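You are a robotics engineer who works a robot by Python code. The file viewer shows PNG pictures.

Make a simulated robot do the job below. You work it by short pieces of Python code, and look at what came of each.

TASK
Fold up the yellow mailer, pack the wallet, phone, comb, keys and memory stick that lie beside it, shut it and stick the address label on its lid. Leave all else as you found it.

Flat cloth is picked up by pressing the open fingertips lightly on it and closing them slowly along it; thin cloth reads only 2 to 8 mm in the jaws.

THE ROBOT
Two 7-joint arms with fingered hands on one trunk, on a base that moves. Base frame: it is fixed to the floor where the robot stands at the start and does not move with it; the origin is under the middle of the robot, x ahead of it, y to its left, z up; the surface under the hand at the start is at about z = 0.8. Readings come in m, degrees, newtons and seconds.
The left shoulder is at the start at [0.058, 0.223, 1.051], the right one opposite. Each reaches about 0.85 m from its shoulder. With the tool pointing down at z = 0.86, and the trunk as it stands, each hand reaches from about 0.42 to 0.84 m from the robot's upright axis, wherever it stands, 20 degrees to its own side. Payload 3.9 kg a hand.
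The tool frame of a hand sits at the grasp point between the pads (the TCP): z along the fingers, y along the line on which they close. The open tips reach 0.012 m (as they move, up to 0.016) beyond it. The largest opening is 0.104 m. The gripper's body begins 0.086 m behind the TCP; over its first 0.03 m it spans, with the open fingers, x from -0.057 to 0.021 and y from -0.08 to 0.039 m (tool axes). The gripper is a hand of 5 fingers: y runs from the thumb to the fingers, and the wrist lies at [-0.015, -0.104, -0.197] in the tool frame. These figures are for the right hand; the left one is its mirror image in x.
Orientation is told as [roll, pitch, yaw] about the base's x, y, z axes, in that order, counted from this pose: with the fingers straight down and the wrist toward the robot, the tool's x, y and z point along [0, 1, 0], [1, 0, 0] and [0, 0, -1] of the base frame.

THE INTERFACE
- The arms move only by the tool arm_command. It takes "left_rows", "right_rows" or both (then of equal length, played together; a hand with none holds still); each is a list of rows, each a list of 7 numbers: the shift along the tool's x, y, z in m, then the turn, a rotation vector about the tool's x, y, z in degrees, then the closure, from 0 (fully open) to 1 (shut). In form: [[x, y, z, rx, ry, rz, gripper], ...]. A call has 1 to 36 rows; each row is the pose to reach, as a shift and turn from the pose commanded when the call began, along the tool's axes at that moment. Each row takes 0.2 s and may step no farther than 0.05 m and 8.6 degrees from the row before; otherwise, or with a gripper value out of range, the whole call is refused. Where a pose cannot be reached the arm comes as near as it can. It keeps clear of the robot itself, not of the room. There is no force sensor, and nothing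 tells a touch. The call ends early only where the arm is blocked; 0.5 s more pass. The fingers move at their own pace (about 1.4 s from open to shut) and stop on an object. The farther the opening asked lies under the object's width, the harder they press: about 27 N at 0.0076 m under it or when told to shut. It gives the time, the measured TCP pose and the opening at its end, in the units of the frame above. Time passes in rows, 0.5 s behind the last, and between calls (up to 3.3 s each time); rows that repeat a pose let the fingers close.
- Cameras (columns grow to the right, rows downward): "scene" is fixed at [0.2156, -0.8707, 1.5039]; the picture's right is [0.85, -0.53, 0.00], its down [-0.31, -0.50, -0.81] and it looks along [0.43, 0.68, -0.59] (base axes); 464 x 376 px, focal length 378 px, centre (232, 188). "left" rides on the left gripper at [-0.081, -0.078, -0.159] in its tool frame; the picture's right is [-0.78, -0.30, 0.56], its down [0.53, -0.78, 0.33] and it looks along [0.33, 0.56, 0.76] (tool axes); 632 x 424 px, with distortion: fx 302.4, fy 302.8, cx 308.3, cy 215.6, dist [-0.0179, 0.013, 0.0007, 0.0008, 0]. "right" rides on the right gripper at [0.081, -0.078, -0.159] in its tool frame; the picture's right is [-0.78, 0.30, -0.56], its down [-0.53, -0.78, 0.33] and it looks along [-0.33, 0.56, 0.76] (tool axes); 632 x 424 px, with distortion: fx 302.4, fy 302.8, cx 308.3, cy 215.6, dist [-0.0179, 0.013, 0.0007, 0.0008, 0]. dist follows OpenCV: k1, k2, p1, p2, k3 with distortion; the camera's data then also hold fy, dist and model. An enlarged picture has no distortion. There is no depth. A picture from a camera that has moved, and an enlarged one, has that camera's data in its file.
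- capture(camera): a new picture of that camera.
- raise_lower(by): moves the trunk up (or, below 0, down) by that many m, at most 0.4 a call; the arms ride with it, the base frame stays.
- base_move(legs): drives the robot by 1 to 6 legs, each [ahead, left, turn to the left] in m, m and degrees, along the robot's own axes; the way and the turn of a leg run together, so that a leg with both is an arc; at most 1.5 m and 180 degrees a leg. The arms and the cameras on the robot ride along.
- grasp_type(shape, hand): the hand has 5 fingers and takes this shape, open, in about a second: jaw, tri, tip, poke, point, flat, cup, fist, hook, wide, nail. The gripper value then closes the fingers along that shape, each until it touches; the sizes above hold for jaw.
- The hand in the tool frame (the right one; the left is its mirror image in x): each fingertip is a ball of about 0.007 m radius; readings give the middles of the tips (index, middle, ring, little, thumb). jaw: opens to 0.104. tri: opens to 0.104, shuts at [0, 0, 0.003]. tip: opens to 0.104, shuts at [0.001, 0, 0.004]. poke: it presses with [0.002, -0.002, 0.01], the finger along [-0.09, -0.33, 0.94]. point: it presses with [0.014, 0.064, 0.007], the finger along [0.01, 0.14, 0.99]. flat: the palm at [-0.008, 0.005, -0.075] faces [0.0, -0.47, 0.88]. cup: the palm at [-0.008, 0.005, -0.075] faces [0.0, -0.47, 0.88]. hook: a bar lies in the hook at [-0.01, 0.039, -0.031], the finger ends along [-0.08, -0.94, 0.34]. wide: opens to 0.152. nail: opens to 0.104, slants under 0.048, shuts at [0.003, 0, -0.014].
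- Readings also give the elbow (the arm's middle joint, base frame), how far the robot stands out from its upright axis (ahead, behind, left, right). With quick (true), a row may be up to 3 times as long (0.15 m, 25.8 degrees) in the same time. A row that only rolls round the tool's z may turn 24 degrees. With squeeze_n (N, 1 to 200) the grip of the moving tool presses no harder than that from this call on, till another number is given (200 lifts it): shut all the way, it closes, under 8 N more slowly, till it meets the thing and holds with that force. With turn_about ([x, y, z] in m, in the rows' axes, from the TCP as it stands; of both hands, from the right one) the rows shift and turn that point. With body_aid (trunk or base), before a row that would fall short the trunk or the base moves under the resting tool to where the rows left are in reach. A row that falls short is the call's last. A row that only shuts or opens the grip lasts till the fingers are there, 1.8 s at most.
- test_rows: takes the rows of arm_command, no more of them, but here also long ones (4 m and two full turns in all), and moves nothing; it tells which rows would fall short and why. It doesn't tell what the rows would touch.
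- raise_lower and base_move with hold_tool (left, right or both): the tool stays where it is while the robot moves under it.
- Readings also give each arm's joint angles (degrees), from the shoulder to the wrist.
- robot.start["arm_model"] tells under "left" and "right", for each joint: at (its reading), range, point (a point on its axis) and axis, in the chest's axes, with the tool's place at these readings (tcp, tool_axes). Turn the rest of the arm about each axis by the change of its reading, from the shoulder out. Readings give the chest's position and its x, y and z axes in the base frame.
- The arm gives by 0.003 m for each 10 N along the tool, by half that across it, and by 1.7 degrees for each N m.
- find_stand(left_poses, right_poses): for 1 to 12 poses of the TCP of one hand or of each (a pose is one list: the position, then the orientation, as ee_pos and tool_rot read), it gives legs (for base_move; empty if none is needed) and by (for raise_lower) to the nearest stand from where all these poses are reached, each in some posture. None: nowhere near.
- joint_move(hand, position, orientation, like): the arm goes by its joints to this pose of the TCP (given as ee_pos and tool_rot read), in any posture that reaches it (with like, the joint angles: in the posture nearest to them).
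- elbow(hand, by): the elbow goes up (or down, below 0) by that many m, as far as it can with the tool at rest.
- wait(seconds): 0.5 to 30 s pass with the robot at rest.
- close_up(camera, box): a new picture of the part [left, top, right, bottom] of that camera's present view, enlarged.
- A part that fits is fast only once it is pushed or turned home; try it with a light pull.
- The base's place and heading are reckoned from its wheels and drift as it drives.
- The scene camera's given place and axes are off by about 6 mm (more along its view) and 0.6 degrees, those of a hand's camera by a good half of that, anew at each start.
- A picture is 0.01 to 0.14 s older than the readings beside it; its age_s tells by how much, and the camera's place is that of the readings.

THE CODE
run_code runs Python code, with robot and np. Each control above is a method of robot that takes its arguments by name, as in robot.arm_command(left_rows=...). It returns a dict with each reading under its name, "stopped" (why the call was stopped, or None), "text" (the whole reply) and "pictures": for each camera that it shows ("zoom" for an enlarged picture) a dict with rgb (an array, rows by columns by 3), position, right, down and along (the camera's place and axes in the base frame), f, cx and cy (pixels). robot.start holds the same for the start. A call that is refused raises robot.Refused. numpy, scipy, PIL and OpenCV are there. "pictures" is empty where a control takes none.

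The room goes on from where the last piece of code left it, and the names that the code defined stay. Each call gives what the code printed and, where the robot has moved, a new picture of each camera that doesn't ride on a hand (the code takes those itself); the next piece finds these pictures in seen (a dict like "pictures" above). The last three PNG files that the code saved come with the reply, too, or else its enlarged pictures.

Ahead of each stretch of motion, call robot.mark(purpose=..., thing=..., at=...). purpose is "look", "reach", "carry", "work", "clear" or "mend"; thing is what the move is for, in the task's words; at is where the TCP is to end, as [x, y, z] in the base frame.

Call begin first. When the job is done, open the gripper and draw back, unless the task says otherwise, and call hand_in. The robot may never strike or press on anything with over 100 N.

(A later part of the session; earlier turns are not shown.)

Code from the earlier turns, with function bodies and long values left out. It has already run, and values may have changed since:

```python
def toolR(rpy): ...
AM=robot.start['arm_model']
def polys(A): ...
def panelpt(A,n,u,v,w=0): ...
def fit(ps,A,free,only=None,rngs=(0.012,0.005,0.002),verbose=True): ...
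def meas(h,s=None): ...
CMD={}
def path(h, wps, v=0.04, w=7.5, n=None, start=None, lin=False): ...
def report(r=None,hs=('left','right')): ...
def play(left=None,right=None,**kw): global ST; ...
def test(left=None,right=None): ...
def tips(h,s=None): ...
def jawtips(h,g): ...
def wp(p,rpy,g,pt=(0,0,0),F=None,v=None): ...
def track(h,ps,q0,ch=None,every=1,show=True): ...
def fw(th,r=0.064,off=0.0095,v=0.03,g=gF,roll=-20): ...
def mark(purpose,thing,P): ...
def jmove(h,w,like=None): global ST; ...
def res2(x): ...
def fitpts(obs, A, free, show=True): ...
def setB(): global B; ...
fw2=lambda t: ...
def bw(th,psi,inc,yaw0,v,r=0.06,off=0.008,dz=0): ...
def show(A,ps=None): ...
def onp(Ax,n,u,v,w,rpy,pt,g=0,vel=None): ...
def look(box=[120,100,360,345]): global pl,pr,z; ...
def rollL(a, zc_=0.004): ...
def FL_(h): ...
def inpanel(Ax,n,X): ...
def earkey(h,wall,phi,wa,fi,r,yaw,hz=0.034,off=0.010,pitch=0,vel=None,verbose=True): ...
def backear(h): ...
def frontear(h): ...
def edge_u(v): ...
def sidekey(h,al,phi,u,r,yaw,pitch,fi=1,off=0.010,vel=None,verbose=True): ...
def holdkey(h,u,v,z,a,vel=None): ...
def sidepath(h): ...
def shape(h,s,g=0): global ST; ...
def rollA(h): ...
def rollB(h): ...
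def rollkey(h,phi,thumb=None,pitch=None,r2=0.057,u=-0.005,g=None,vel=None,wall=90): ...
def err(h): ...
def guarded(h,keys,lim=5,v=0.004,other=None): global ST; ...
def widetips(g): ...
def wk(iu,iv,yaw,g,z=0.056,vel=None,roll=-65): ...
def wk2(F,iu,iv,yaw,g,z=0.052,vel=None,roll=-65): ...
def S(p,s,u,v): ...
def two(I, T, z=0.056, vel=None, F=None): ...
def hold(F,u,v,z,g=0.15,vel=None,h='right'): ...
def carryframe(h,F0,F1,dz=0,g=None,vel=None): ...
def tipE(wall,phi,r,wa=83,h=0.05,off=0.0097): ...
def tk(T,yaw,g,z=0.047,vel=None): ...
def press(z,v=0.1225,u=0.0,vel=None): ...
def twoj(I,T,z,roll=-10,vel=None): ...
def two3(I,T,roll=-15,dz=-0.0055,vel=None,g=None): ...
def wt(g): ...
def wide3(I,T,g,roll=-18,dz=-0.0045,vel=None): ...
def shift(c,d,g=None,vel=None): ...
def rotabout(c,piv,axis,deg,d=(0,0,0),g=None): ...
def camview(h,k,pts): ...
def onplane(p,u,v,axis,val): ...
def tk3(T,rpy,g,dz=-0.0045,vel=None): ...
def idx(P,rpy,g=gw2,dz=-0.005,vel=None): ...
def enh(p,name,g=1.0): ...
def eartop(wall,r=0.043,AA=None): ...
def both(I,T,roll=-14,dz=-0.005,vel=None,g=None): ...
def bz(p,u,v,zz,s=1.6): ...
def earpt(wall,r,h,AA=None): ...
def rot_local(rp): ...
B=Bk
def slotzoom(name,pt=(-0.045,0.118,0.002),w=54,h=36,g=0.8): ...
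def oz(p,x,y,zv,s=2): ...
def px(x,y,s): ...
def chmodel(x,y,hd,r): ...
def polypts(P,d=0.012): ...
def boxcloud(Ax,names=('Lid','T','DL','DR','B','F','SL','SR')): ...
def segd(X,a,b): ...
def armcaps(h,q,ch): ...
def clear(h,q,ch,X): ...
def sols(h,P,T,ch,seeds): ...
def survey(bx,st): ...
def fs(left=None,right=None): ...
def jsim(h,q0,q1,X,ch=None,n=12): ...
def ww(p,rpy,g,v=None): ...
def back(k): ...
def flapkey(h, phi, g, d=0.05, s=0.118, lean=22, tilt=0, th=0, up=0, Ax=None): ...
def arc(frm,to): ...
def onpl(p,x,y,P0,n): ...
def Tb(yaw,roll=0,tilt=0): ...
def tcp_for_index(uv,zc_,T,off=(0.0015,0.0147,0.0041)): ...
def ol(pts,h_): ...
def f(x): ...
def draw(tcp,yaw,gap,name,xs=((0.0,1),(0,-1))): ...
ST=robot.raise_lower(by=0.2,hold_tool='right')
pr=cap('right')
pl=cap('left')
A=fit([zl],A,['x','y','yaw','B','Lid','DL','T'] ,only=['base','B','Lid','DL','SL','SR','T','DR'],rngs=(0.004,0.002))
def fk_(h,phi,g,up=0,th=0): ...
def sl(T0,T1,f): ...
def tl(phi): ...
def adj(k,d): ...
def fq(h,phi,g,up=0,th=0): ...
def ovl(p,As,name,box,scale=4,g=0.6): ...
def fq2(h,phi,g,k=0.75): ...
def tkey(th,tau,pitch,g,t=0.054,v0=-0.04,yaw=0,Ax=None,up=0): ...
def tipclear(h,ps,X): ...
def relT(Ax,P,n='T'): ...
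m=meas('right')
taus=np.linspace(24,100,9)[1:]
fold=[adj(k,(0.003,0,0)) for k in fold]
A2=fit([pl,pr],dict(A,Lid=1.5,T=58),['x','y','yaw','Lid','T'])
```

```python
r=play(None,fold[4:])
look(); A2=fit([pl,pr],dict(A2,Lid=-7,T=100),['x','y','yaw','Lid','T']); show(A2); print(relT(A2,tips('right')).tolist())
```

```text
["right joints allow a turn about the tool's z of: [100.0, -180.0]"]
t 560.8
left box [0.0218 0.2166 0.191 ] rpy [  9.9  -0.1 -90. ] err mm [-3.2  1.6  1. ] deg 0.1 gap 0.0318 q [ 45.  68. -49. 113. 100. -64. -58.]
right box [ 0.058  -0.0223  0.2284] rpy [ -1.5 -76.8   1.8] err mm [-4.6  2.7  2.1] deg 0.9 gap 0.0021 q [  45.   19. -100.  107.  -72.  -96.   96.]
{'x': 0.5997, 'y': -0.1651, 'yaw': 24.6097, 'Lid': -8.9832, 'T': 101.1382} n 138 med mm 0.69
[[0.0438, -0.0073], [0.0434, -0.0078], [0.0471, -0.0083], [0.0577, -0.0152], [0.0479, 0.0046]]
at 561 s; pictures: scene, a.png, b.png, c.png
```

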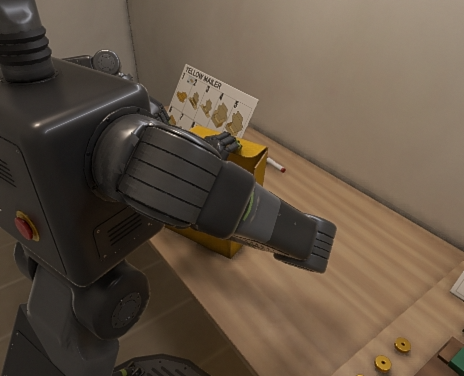

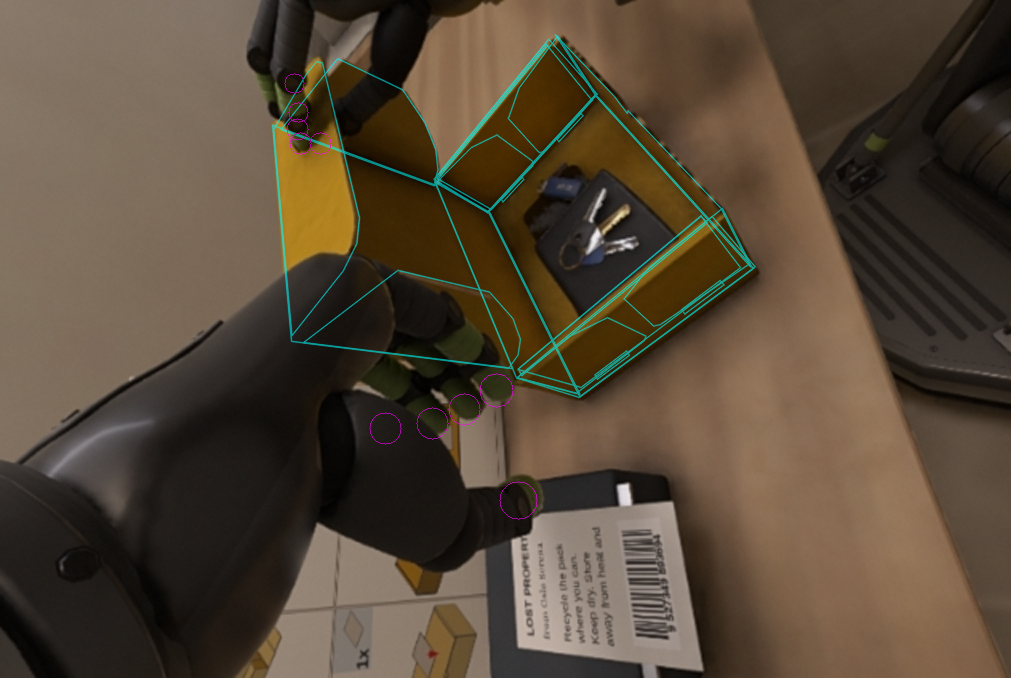

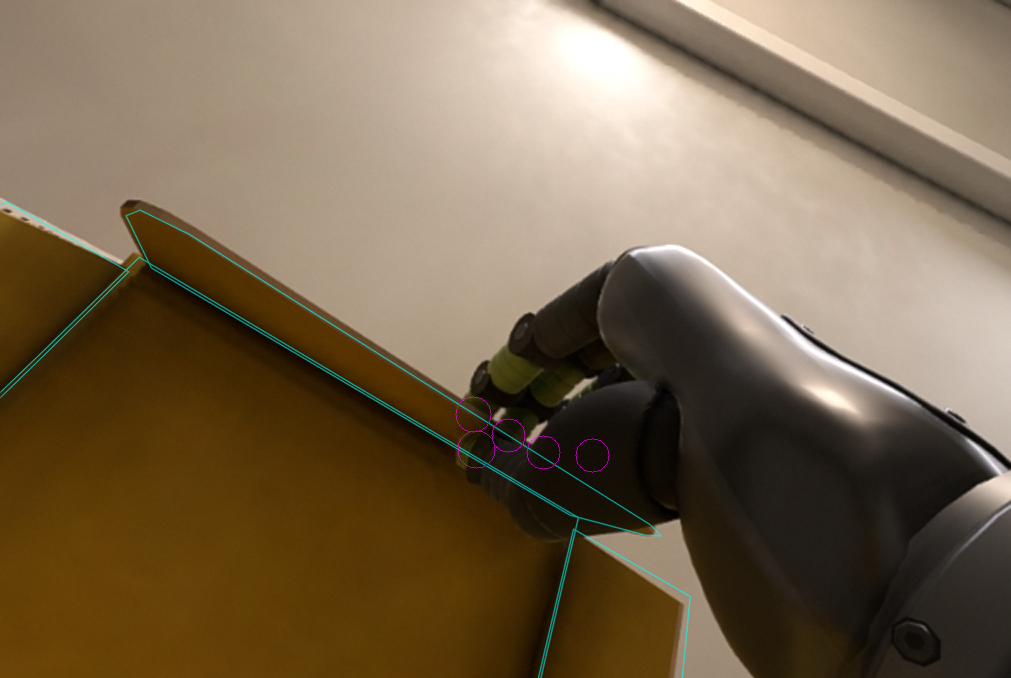

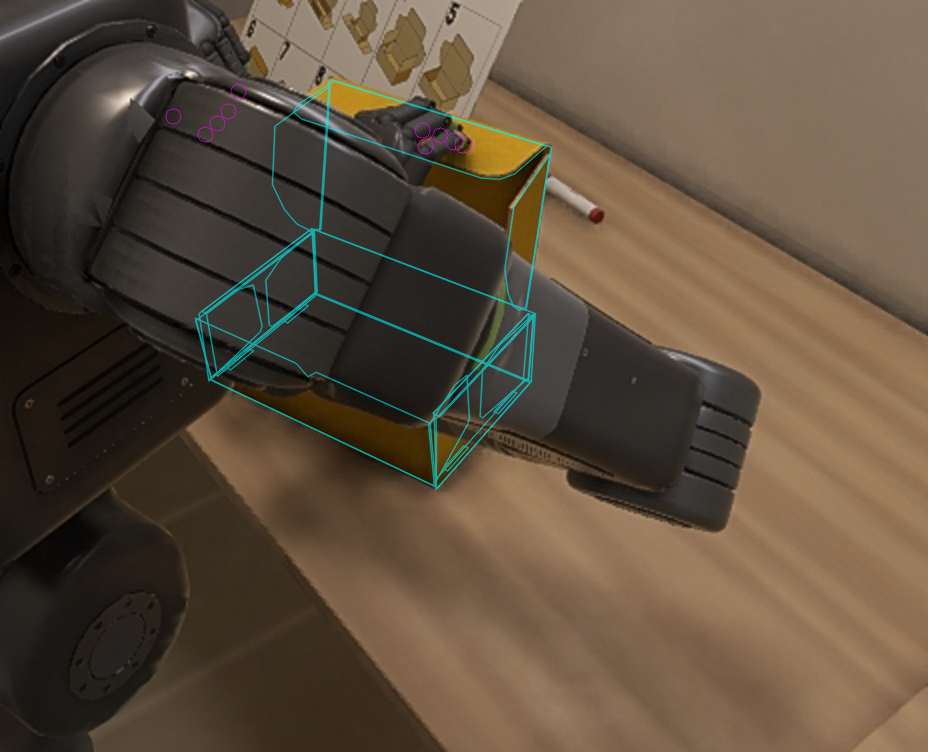

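```python
A.update(x=0.6005,y=-0.1645,yaw=24.2,Lid=0.5,T=64,F=83); setB()
from scipy.optimize import brentq
from PIL import Image, ImageDraw
V0=-0.005
def AA(th,tau): return dict(A,Lid=th+90-A['B'],T=tau)     # th: lid angle from the vertical
def lkey(th,s,pitch,g,off=0,v0=None,yaw=0):
    P=panelpt(AA(th,90),'Lid',0.1565+s,V0 if v0 is None else v0,-0.0027-0.007-off); T=B.R@toolR((0,pitch,yaw))
    return (P-T@jawtips('right',g)[0],T,g)
def skey(th,tau,t,pitch,v0=None):
    Ax=AA(th,tau); P=panelpt(Ax,'T',0.3095+t,V0-0.006 if v0 is None else v0,-0.0027-0.007); T=B.R@toolR((0,pitch,0))
    f=lambda g: relT(Ax,(P+T@(jawtips('right',g)[0]-jawtips('right',g)[4]))[None],'Lid')[0,1]+0.0097
    g=brentq(f,-0.5,1.0); k=(P-T@jawtips('right',g)[4],T,float(g))
    return k
def side(items,name='s.png'):
    W_,H_=1300,1000; sc=2400; im=Image.new('RGB',(W_,H_),'white'); d=ImageDraw.Draw(im)
    q=lambda p:(700+p[0]*sc,H_-60-p[2]*sc)
    cols=['red','green','blue','orange','purple','brown','black','magenta','cyan','gray']
    for i,(Ax,k) in enumerate(items):
        c=cols[i%10]; P=polys(Ax)
        for n in ('base','F','B','Lid','T','DR'):
            pts=[q(B.b(x)) for x in P[n]]; d.line(pts+pts[:1],fill=c if n in('Lid','T') else 'lightgray' if n=='DR' else 'black',width=2)
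        if k is not None:
            jt=jawtips('right',k[2]); f=jt[0]; t=jt[4]
            prof=[f+[0,-0.007,0],np.array([0,0.5*f[1]+0.02,-0.03]),np.array([0,0.03,-0.061]),np.array([0,0.005,-0.075]),np.array([0,-0.022,-0.072]),np.array([0,0.45*t[1]-0.018,-0.04]),t+[0,0.007,0]]
            d.line([q(B.b(k[0]+k[1]@np.array(p))) for p in prof],fill=c,width=1)
            for p in (f,t):
                x,y=q(B.b(k[0]+k[1]@p)); r_=0.007*sc; d.ellipse([x-r_,y-r_,x+r_,y+r_],outline=c)
    im.save(name)
ks=[(AA(-2,64),lkey(-2,0.135,-8,0,off=0.006)),(AA(20,64),lkey(20,0.13,-4,0)),(AA(40,64),lkey(40,0.125,0,0)),(AA(55,64),lkey(55,0.118,0,0.05)),(AA(58,80),skey(58,80,0.048,-7)),(AA(61,103),skey(61,103,0.04,-15)),(AA(70,101),skey(70,101,0.028,-15))]
side(ks)
for a,k in ks: print(np.round(B.b(k[0]),3),round(k[2],2),relT(a,(k[0]+k[1]@jawtips('right',k[2])[0])[None],'Lid'))
track('right',[k for a,k in ks],[56,15,-70,124,-5,-104,68]);
```

```text
[ 0.042 -0.011  0.206] 0 [[ 0.135  -0.0157]]
[-0.014 -0.011  0.201] 0 [[ 0.13   -0.0097]]
[-0.051 -0.011  0.181] 0 [[ 0.125  -0.0097]]
[-0.067 -0.011  0.155] 0.05 [[ 0.118  -0.0097]]
[-0.043 -0.011  0.136] 0.3 [[ 0.101  -0.0097]]
[-0.037 -0.011  0.127] 0.44 [[ 0.0996 -0.0097]]
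[-0.043 -0.011  0.114] 0.49 [[ 0.1003 -0.0097]]
0 [  49.   12.  -65.  118.   10. -108.   67.] err 0.000 0.0 margin 7 elbow [-0.12 -0.3   0.25] wrist [-0.09 -0.03  0.39]
1 [  51.   12.  -70.  125.   16. -115.   76.] err 0.000 0.0 margin 0 elbow [-0.12 -0.3   0.26] wrist [-0.13 -0.03  0.39]
2 [  56.   14.  -79.  129.   24. -115.   88.] err 0.000 0.0 margin 0 elbow [-0.1  -0.31  0.28] wrist [-0.16 -0.03  0.38]
3 [  53.   15.  -83.  129.   20. -114.   90.] err 0.000 0.0 margin 1 elbow [-0.11 -0.31  0.27] wrist [-0.17 -0.03  0.35]
4 [  53.   16.  -89.  126.   10. -108.   91.] err 0.000 0.0 margin 7 elbow [-0.12 -0.32  0.27] wrist [-0.17 -0.03  0.32]
5 [  53.   16.  -96.  126.   -1. -108.   94.] err 0.000 0.0 margin 7 elbow [-0.12 -0.32  0.26] wrist [-0.19 -0.03  0.29]
6 [  52.   16.  -98.  125.   -3. -107.   95.] err 0.000 0.0 margin 8 elbow [-0.12 -0.32  0.26] wrist [-0.19 -0.03  0.28]
at 561 s; pictures: s.png
```

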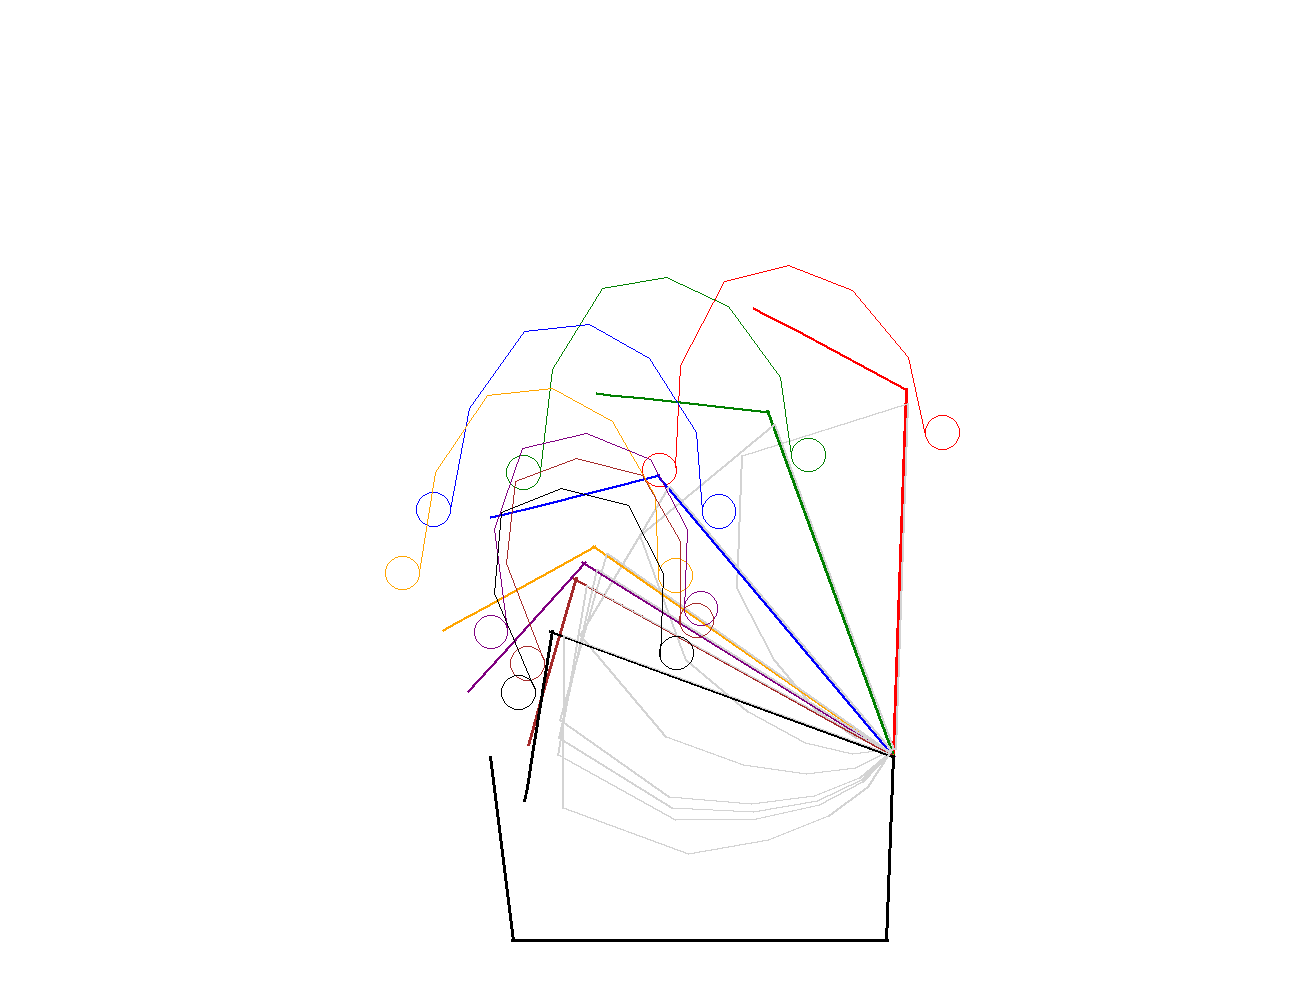

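```python
for v0,yaw in [(-0.03,0),(-0.03,10),(-0.005,15),(-0.05,0)]:
    print(v0,yaw)
    track('right',[lkey(-2,0.135,-12,0,off=0.006,v0=v0,yaw=yaw),lkey(20,0.13,-10,0,v0=v0,yaw=yaw),lkey(40,0.128,-7,0,v0=v0,yaw=yaw),lkey(57,0.122,-3,0,v0=v0,yaw=yaw)],[56,15,-70,124,-5,-104,68])
print(AM['right']['range'])
```

```text
-0.03 0
0 [  48.   17.  -67.  123.    7. -105.   68.] err 0.000 0.0 margin 10 elbow [-0.13 -0.33  0.25] wrist [-0.1  -0.05  0.37]
1 [  45.   17.  -70.  131.    5. -113.   71.] err 0.000 0.0 margin 2 elbow [-0.14 -0.32  0.24] wrist [-0.15 -0.05  0.37]
2 [  52.   18.  -81.  134.   12. -115.   85.] err 0.000 0.0 margin 0 elbow [-0.12 -0.33  0.26] wrist [-0.18 -0.05  0.36]
3 [  48.   19.  -83.  134.   12. -114.   87.] err 0.000 0.0 margin 1 elbow [-0.14 -0.33  0.25] wrist [-0.19 -0.05  0.34]
-0.03 10
0 [ 49.  24. -66. 125.  14. -94.  63.] err 0.000 0.0 margin 19 elbow [-0.14 -0.36  0.26] wrist [-0.09 -0.09  0.37]
1 [  46.   24.  -69.  134.   12. -102.   66.] err 0.000 0.0 margin 10 elbow [-0.15 -0.36  0.25] wrist [-0.14 -0.08  0.37]
2 [  43.   23.  -72.  137.    9. -106.   68.] err 0.000 0.0 margin 7 elbow [-0.16 -0.36  0.23] wrist [-0.17 -0.08  0.36]
3 [  40.   24.  -74.  137.    9. -106.   70.] err 0.000 0.0 margin 7 elbow [-0.17 -0.36  0.22] wrist [-0.18 -0.08  0.34]
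-0.005 15
0 [ 50.  23. -67. 123.  16. -91.  60.] err 0.000 0.0 margin 21 elbow [-0.13 -0.36  0.26] wrist [-0.09 -0.08  0.37]
1 [ 47.  22. -70. 132.  13. -99.  63.] err 0.000 0.0 margin 12 elbow [-0.14 -0.35  0.25] wrist [-0.14 -0.08  0.37]
2 [  44.   22.  -73.  136.   11. -103.   66.] err 0.000 0.0 margin 8 elbow [-0.15 -0.35  0.24] wrist [-0.17 -0.07  0.36]
3 [  41.   22.  -75.  135.   11. -103.   67.] err 0.000 0.0 margin 9 elbow [-0.17 -0.35  0.23] wrist [-0.18 -0.07  0.34]
-0.05 0
0 [  48.   21.  -66.  125.    8. -104.   68.] err 0.000 0.0 margin 11 elbow [-0.14 -0.35  0.25] wrist [-0.1  -0.07  0.37]
1 [  45.   20.  -69.  133.    6. -111.   71.] err 0.000 0.0 margin 4 elbow [-0.15 -0.34  0.24] wrist [-0.15 -0.07  0.37]
2 [  41.   20.  -72.  137.    5. -115.   74.] err 0.000 0.0 margin 0 elbow [-0.16 -0.34  0.22] wrist [-0.18 -0.07  0.36]
3 [  38.   21.  -74.  137.    5. -114.   75.] err 0.000 0.0 margin 1 elbow [-0.18 -0.34  0.21] wrist [-0.19 -0.07  0.34]
[[-66.0, 170.0], [-23.0, 147.0], [-147.0, 147.0], [2.0, 144.0], [-164.0, 164.0], [-115.0, 115.0], [-172.0, 172.0]]
at 561 s; pictures: none, as the robot has not moved
```

```python
V0=0.0; YW=15
def skey(th,tau,t,pitch,yaw=YW,v0=None):
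    Ax=AA(th,tau); P=panelpt(Ax,'T',0.3095+t,V0-0.028 if v0 is None else v0,-0.0027-0.007); T=B.R@toolR((0,pitch,yaw))
    f=lambda g: relT(Ax,(P+T@(jawtips('right',g)[0]-jawtips('right',g)[4]))[None],'Lid')[0,1]+0.0097
    g=brentq(f,-0.5,1.0); return (P-T@jawtips('right',g)[4],T,float(g))
print(np.round(B.b(CMD['right'][0]),4))
Wt=[wp((0.054,-0.024,0.243),(0,-69,0),1.0), wp((0.053,-0.024,0.25),(0,-58,1),0.68), wp((0.054,-0.023,0.246),(0,-38,7),0.2), wp((0.054,-0.022,0.232),(0,-21,13),0.0), lkey(-1,0.133,-12,0,off=0.008,yaw=YW)]
R1=path('right',Wt); print(len(R1),[round(k[2],2) for k in R1])
X=boxcloud(AA(-1,64)); print(tipclear('right',R1,X))
side([(AA(-1,64),k) for k in R1[1::2]+[R1[-1]]])
track('right',R1,ST['right_joint angles'],every=2); test(None,R1)
```

```text
[ 0.0665 -0.0252  0.2263]
10 [1.0, 0.84, 0.69, 0.54, 0.38, 0.23, 0.14, 0.06, 0.0, 0.0]
[0.002, 0.007, 0.013, 0.021, 0.029, 0.036, 0.035, 0.029, 0.021, 0.011]
0 [ 46.  20. -97. 116. -63. -96.  89.] err 0.000 0.0 margin 19 elbow [-0.15 -0.34  0.24] wrist [-0.17 -0.04  0.22]
2 [ 47.  21. -92. 123. -49. -96.  83.] err 0.000 0.0 margin 19 elbow [-0.15 -0.34  0.24] wrist [-0.17 -0.04  0.26]
4 [ 50.  22. -85. 128. -30. -94.  77.] err 0.000 0.0 margin 16 elbow [-0.14 -0.35  0.26] wrist [-0.16 -0.06  0.31]
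6 [ 53.  23. -78. 129.  -9. -93.  72.] err 0.000 0.0 margin 15 elbow [-0.13 -0.36  0.27] wrist [-0.14 -0.07  0.35]
8 [ 55.  24. -71. 126.  11. -91.  66.] err 0.000 0.0 margin 18 elbow [-0.12 -0.36  0.29] wrist [-0.1  -0.07  0.38]
9 [ 54.  23. -71. 123.  17. -90.  64.] err 0.000 0.0 margin 21 elbow [-0.12 -0.36  0.28] wrist [-0.09 -0.07  0.37]
10 rows: every row is in reach
right fingertips at the last pose, as now bent (base frame): [[0.65, -0.154, 1.0], [0.661, -0.168, 1.0], [0.671, -0.181, 1.004], [0.681, -0.192, 1.016], [0.644, -0.167, 0.998]]
at 561 s; pictures: scene, s.png
```

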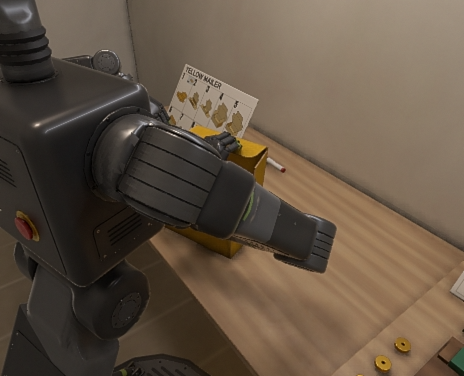

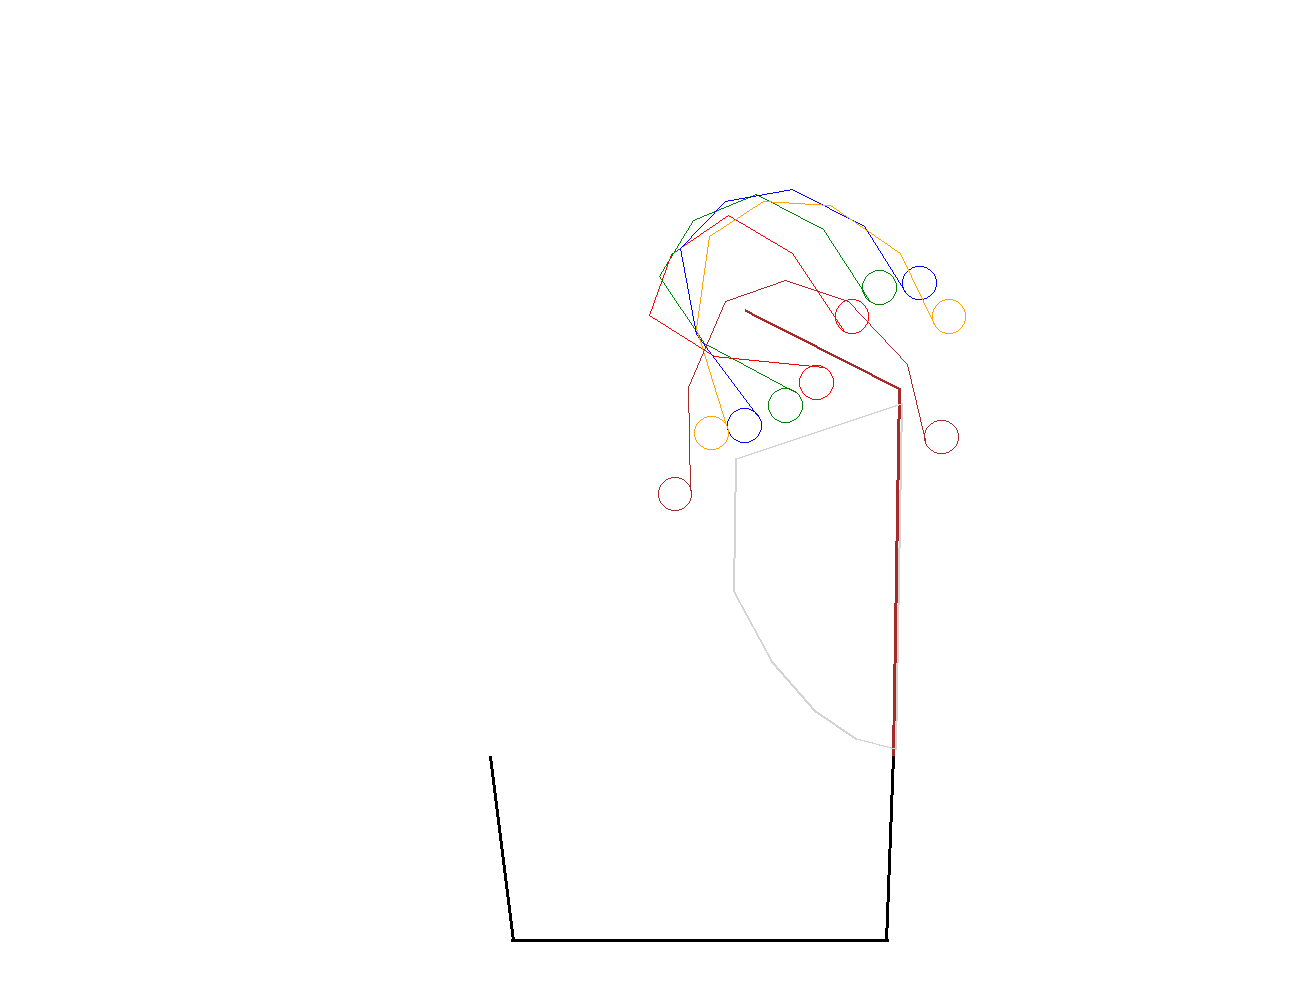

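```python
Wt[-1]=lkey(-1,0.135,-12,0,off=0.013,yaw=YW)+(0.025,)
R1=path('right',Wt,n=12)
mark('reach','lid of the yellow mailer',R1[-1][0])
r=play(None,R1,squeeze_n=200)
look(); A2=fit([pl,pr],dict(A,Lid=0,T=64),['x','y','yaw','Lid','T','F']); show(A2); print(relT(A2,tips('right'),'Lid').tolist())
```

```text
["right joints allow a turn about the tool's z of: [30.0, -240.0]"]
t 563.7
left box [0.029  0.2157 0.1908] rpy [  9.9  -0.1 -90.6] err mm [-2.5  0.5  0.8] deg 0.1 gap 0.0318 q [ 45.  68. -49. 113. 100. -64. -58.]
right box [ 0.0512 -0.0221  0.2099] rpy [ -0.5 -14.7  14.4] err mm [ 0.4 -1.3  7.7] deg 2.8 gap 0.0945 q [ 54.  23. -71. 124.  14. -91.  64.]
{'x': 0.597, 'y': -0.1654, 'yaw': 23.8224, 'Lid': 2.5905, 'T': 63.7574, 'F': 85.5937} n 118 med mm 0.72
[[0.1531, -0.0388], [0.1532, -0.0488], [0.152, -0.0455], [0.1624, -0.0323], [0.1166, 0.0784]]
at 565 s; pictures: scene, a.png, b.png, c.png
```

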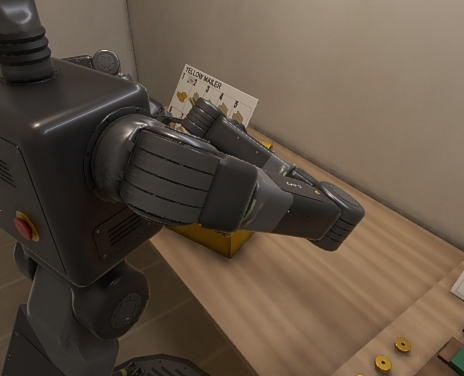

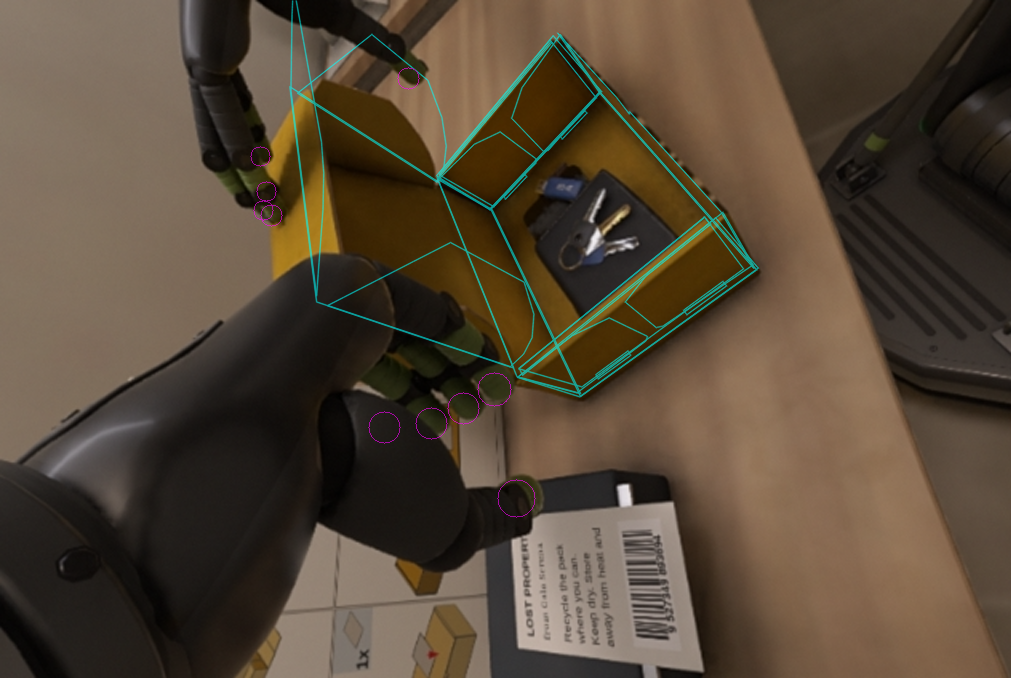

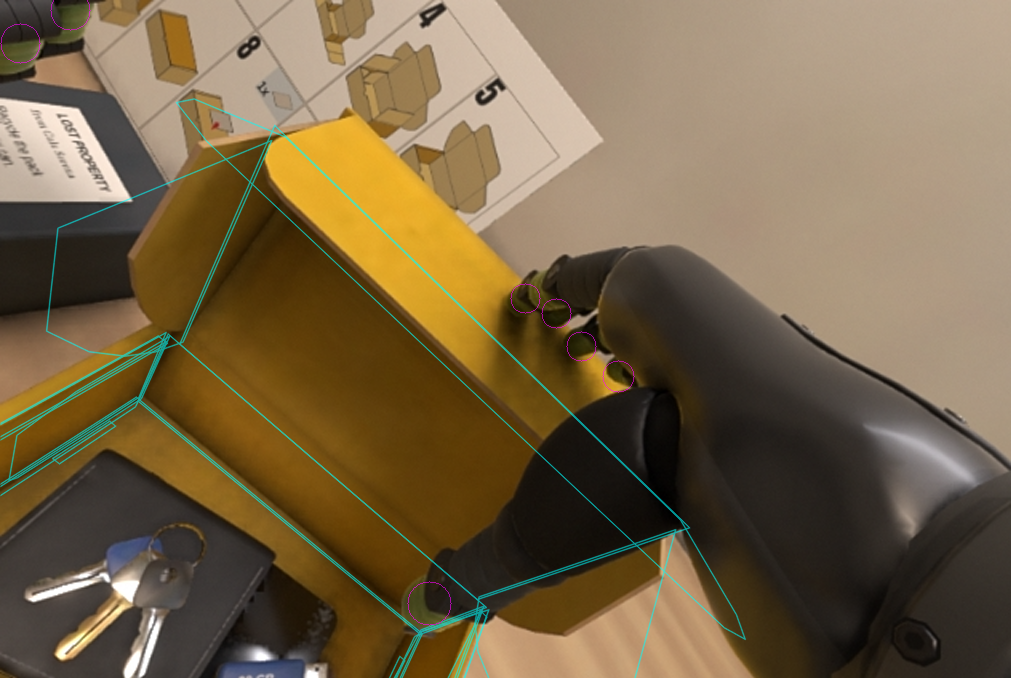

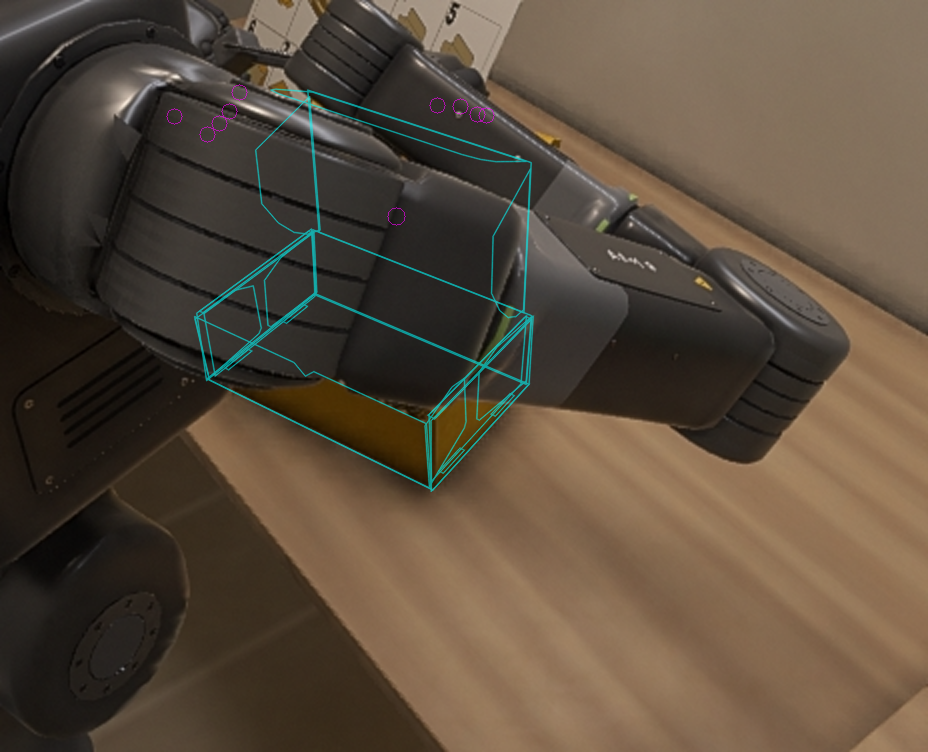

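```python
print(ST['right_fingertips'], ST['right_finger_gap'])
look()
for L0,T0 in [(-20,105),(-25,108),(-15,100)]:
    A2=fit([pl,pr],dict(A,Lid=L0,T=T0),['x','y','yaw','Lid','T','F','B'])
A2=fit([pl,pr],dict(A,Lid=-20,T=105),['x','y','yaw','Lid','T','F','B','DL','DR'])
show(A2); print(relT(A2,tips('right'),'T').tolist()); print(np.round([B.b(t) for t in tips('right')],3))
```

```text
[[0.0067, 0.0698, -0.003], [-0.012, 0.0751, -0.0016], [-0.0298, 0.067, -0.0023], [-0.0434, 0.0528, -0.0166], [0.0003, -0.0582, 0.0025]] 0.0945
{'x': 0.5994, 'y': -0.163, 'yaw': 23.4846, 'Lid': -6.5508, 'T': 122.0379, 'F': 89.4818, 'B': 75.407} n 166 med mm 0.92
{'x': 0.5978, 'y': -0.1636, 'yaw': 23.5365, 'Lid': -7.3134, 'T': 100.7015, 'F': 90.8337, 'B': 75.1092} n 148 med mm 0.69
{'x': 0.5993, 'y': -0.1632, 'yaw': 23.4939, 'Lid': -0.7445, 'T': 117.3294, 'F': 89.5618, 'B': 72.612} n 160 med mm 1.06
{'x': 0.6004, 'y': -0.1628, 'yaw': 23.1462, 'Lid': -11.1685, 'T': 124.496, 'F': 88.3606, 'B': 78.2898, 'DL': 83.1267, 'DR': 88.9518} n 174 med mm 0.75
[[0.0367, -0.0228], [0.0267, -0.0208], [0.0299, -0.0202], [0.0407, -0.033], [0.1582, -0.0092]]
[[ 0.114  0.001  0.23 ]
 [ 0.124 -0.016  0.231]
 [ 0.121 -0.035  0.229]
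 [ 0.107 -0.052  0.24 ]
 [-0.003 -0.036  0.193]]
at 566 s; pictures: a.png, b.png, c.png
```

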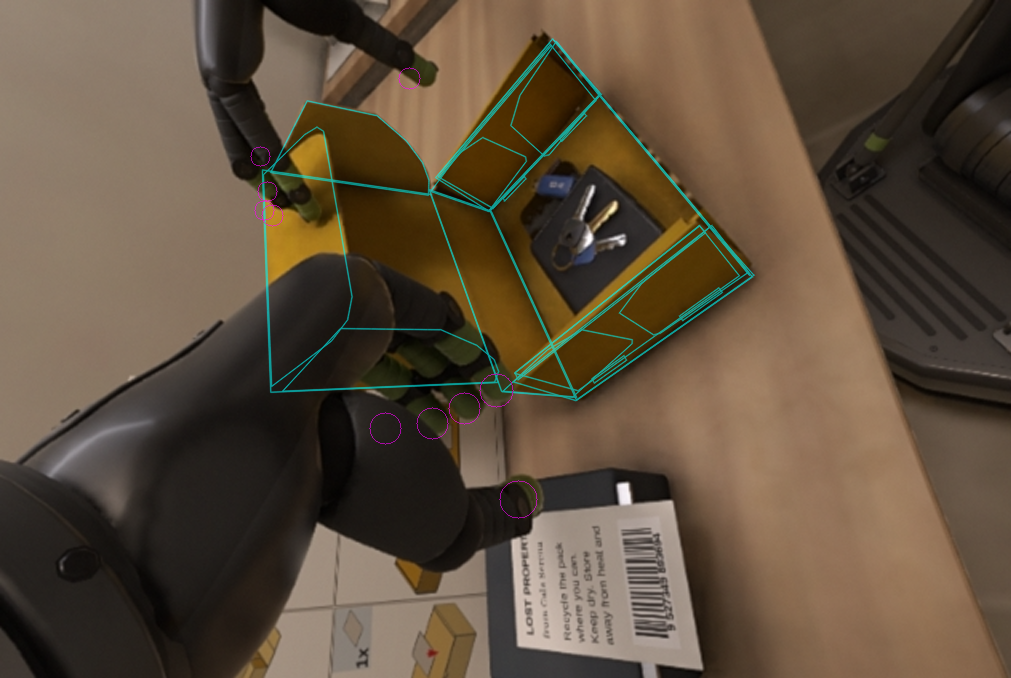

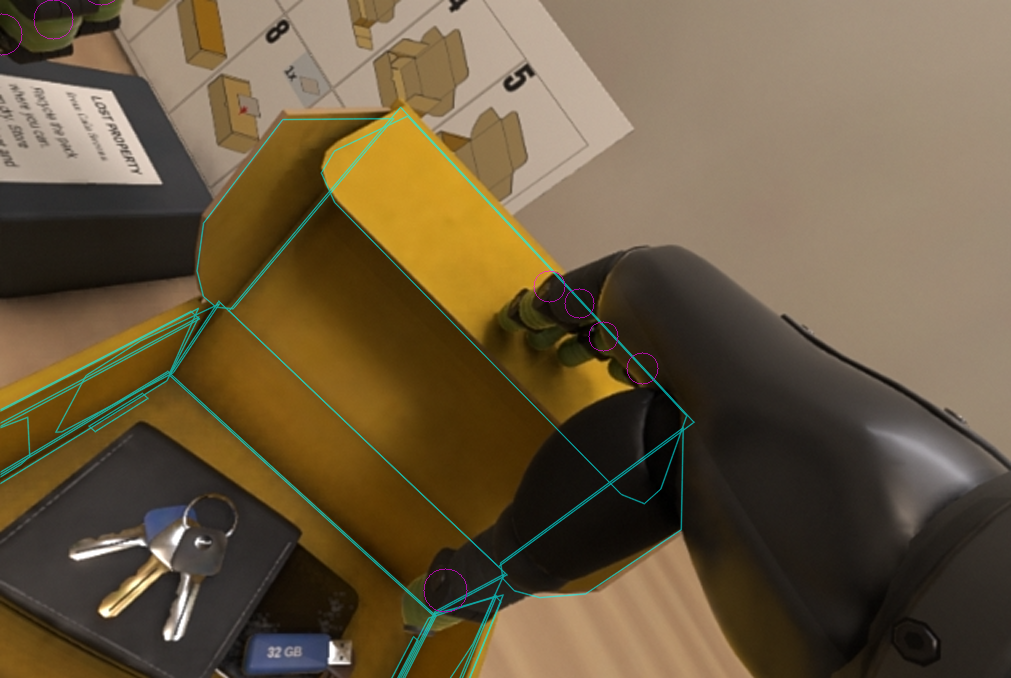

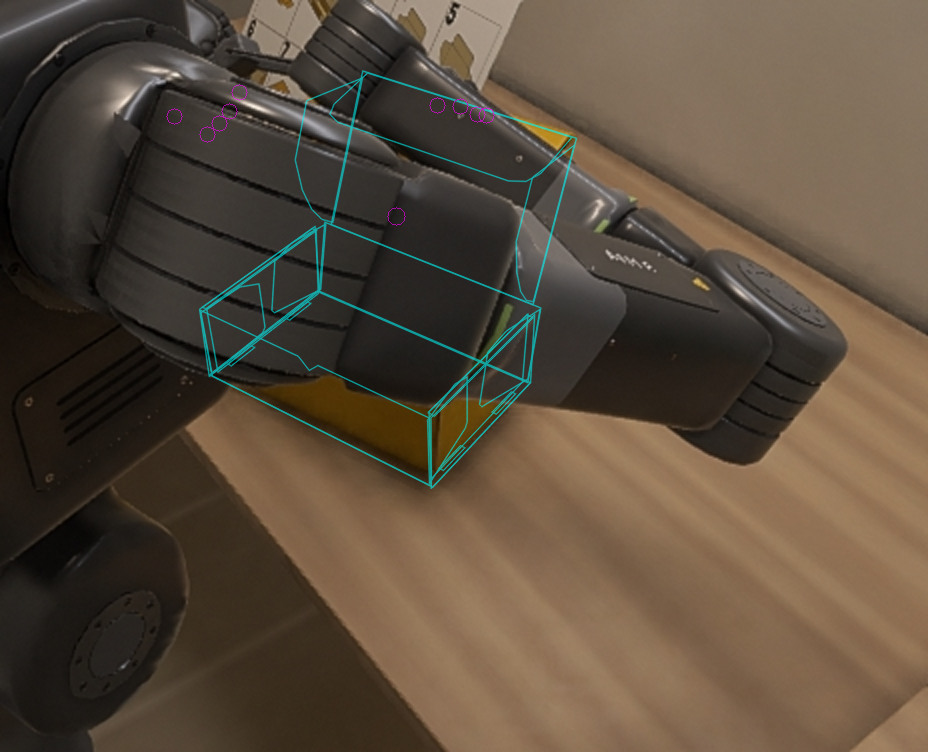

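```python
for p0 in (6,-6):
    A3=fit([pl,pr],dict(A2,pitch=p0,z=0.8036+0.008,B=86,F=84,Lid=-12,T=120),['x','y','z','yaw','pitch','Lid','T','F','B'])
    if p0==6: A3a=A3
    else: A3b=A3
show(A3a)
```

```text
{'x': 0.5937, 'y': -0.1651, 'z': 0.819, 'yaw': 22.9312, 'pitch': 9.0896, 'Lid': -7.6047, 'T': 127.5679, 'F': 83.5619, 'B': 82.3903} n 166 med mm 0.99
{'x': 0.5939, 'y': -0.164, 'z': 0.8082, 'yaw': 20.9567, 'pitch': 1.3844, 'Lid': 12.5702, 'T': 89.4715, 'F': 86.091, 'B': 74.1603} n 122 med mm 0.86
at 566 s; pictures: a.png, b.png, c.png
```

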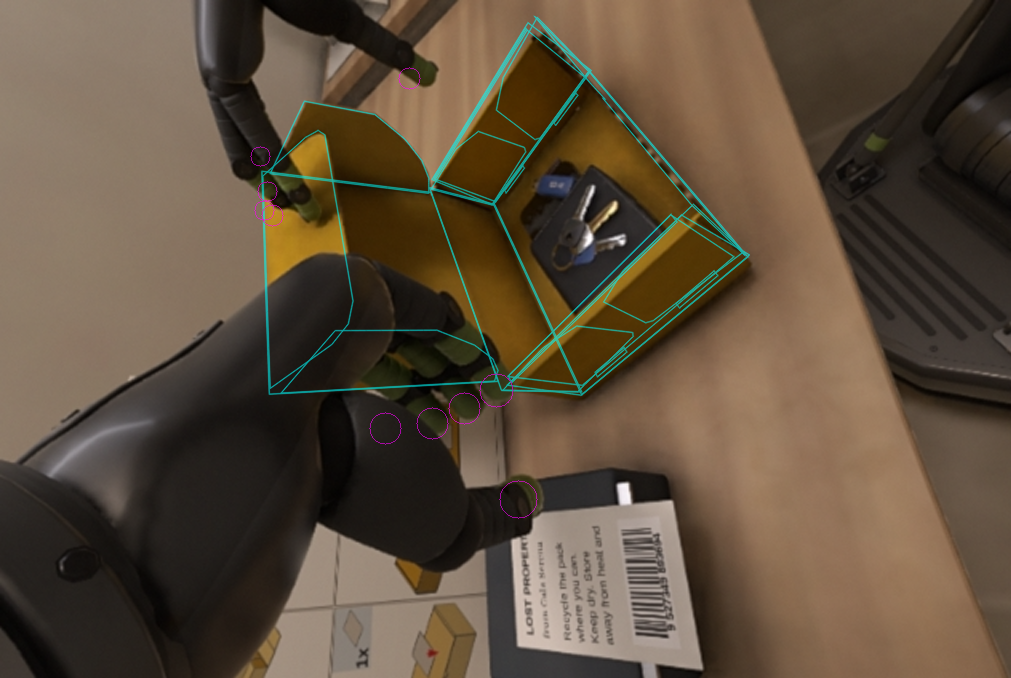

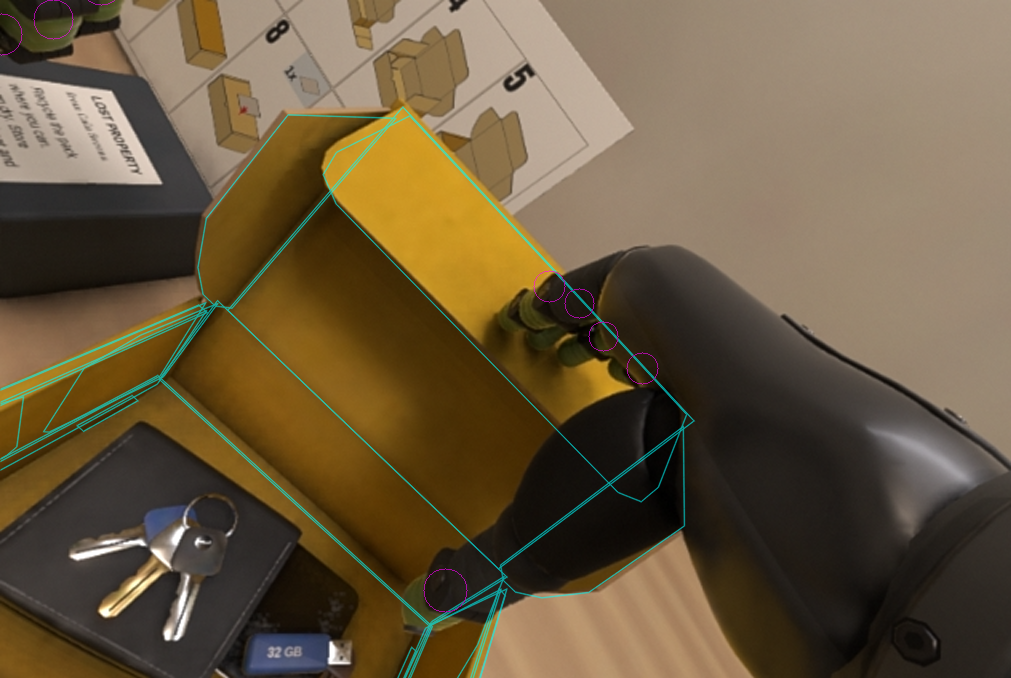

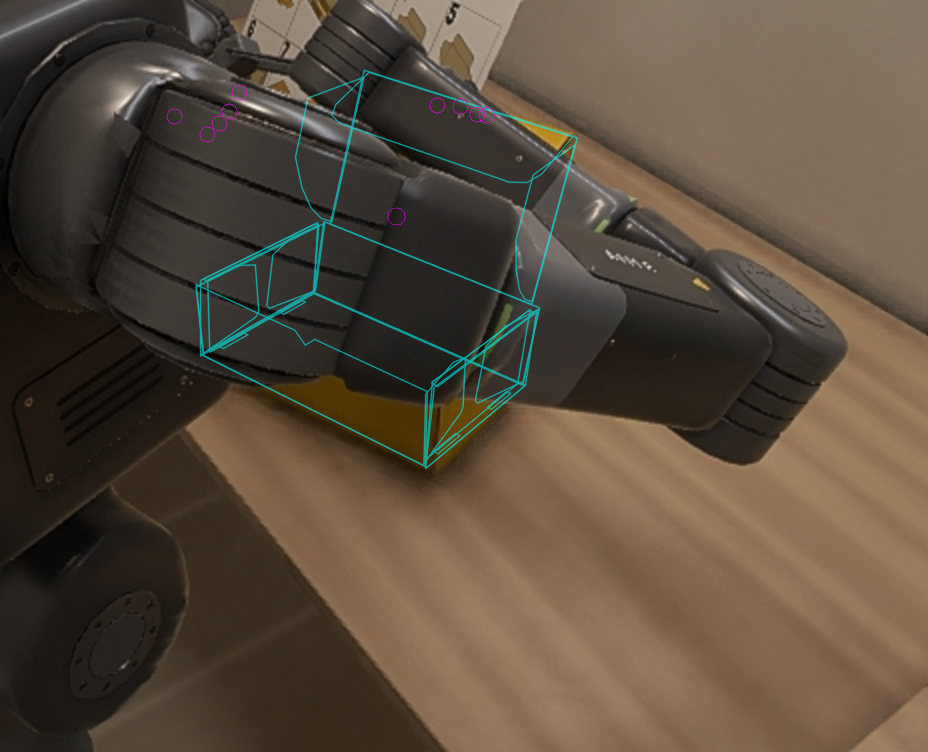

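```python
k0=CMD['right']
R1=[adj(k0,(0.002*i,0,dz)) for i,dz in enumerate([0.006,0.013,0.021,0.03,0.04,0.05])]
mark('mend','lid of the yellow mailer',R1[-1][0])
r=play(None,R1)
look(); A2=fit([pl,pr],dict(A,Lid=-6,T=85,B=85),['x','y','yaw','Lid','T','F','B']); show(A2); print(np.round([B.b(t) for t in tips('right')],3))
```

```text
["right joints allow a turn about the tool's z of: [30.0, -240.0]"]
t 568.3
left box [0.0296 0.2174 0.1902] rpy [  9.9  -0.1 -90.6] err mm [-1.9  2.2  0.2] deg 0.1 gap 0.0318 q [ 45.  68. -49. 113. 100. -64. -58.]
right box [ 0.0601 -0.0195  0.2502] rpy [ -0.3 -12.3  15.4] err mm [-0.8  1.4 -2. ] deg 0.5 gap 0.0994 q [ 59.  21. -66. 123.  23. -94.  61.]
{'x': 0.5983, 'y': -0.1658, 'yaw': 23.9783, 'Lid': 0.4891, 'T': 94.7084, 'F': 85.3837, 'B': 83.1392} n 181 med mm 0.77
[[ 0.114  0.001  0.26 ]
 [ 0.12  -0.015  0.259]
 [ 0.123 -0.03   0.262]
 [ 0.119 -0.048  0.28 ]
 [ 0.005 -0.035  0.236]]
at 568 s; pictures: scene, a.png, b.png, c.png
```

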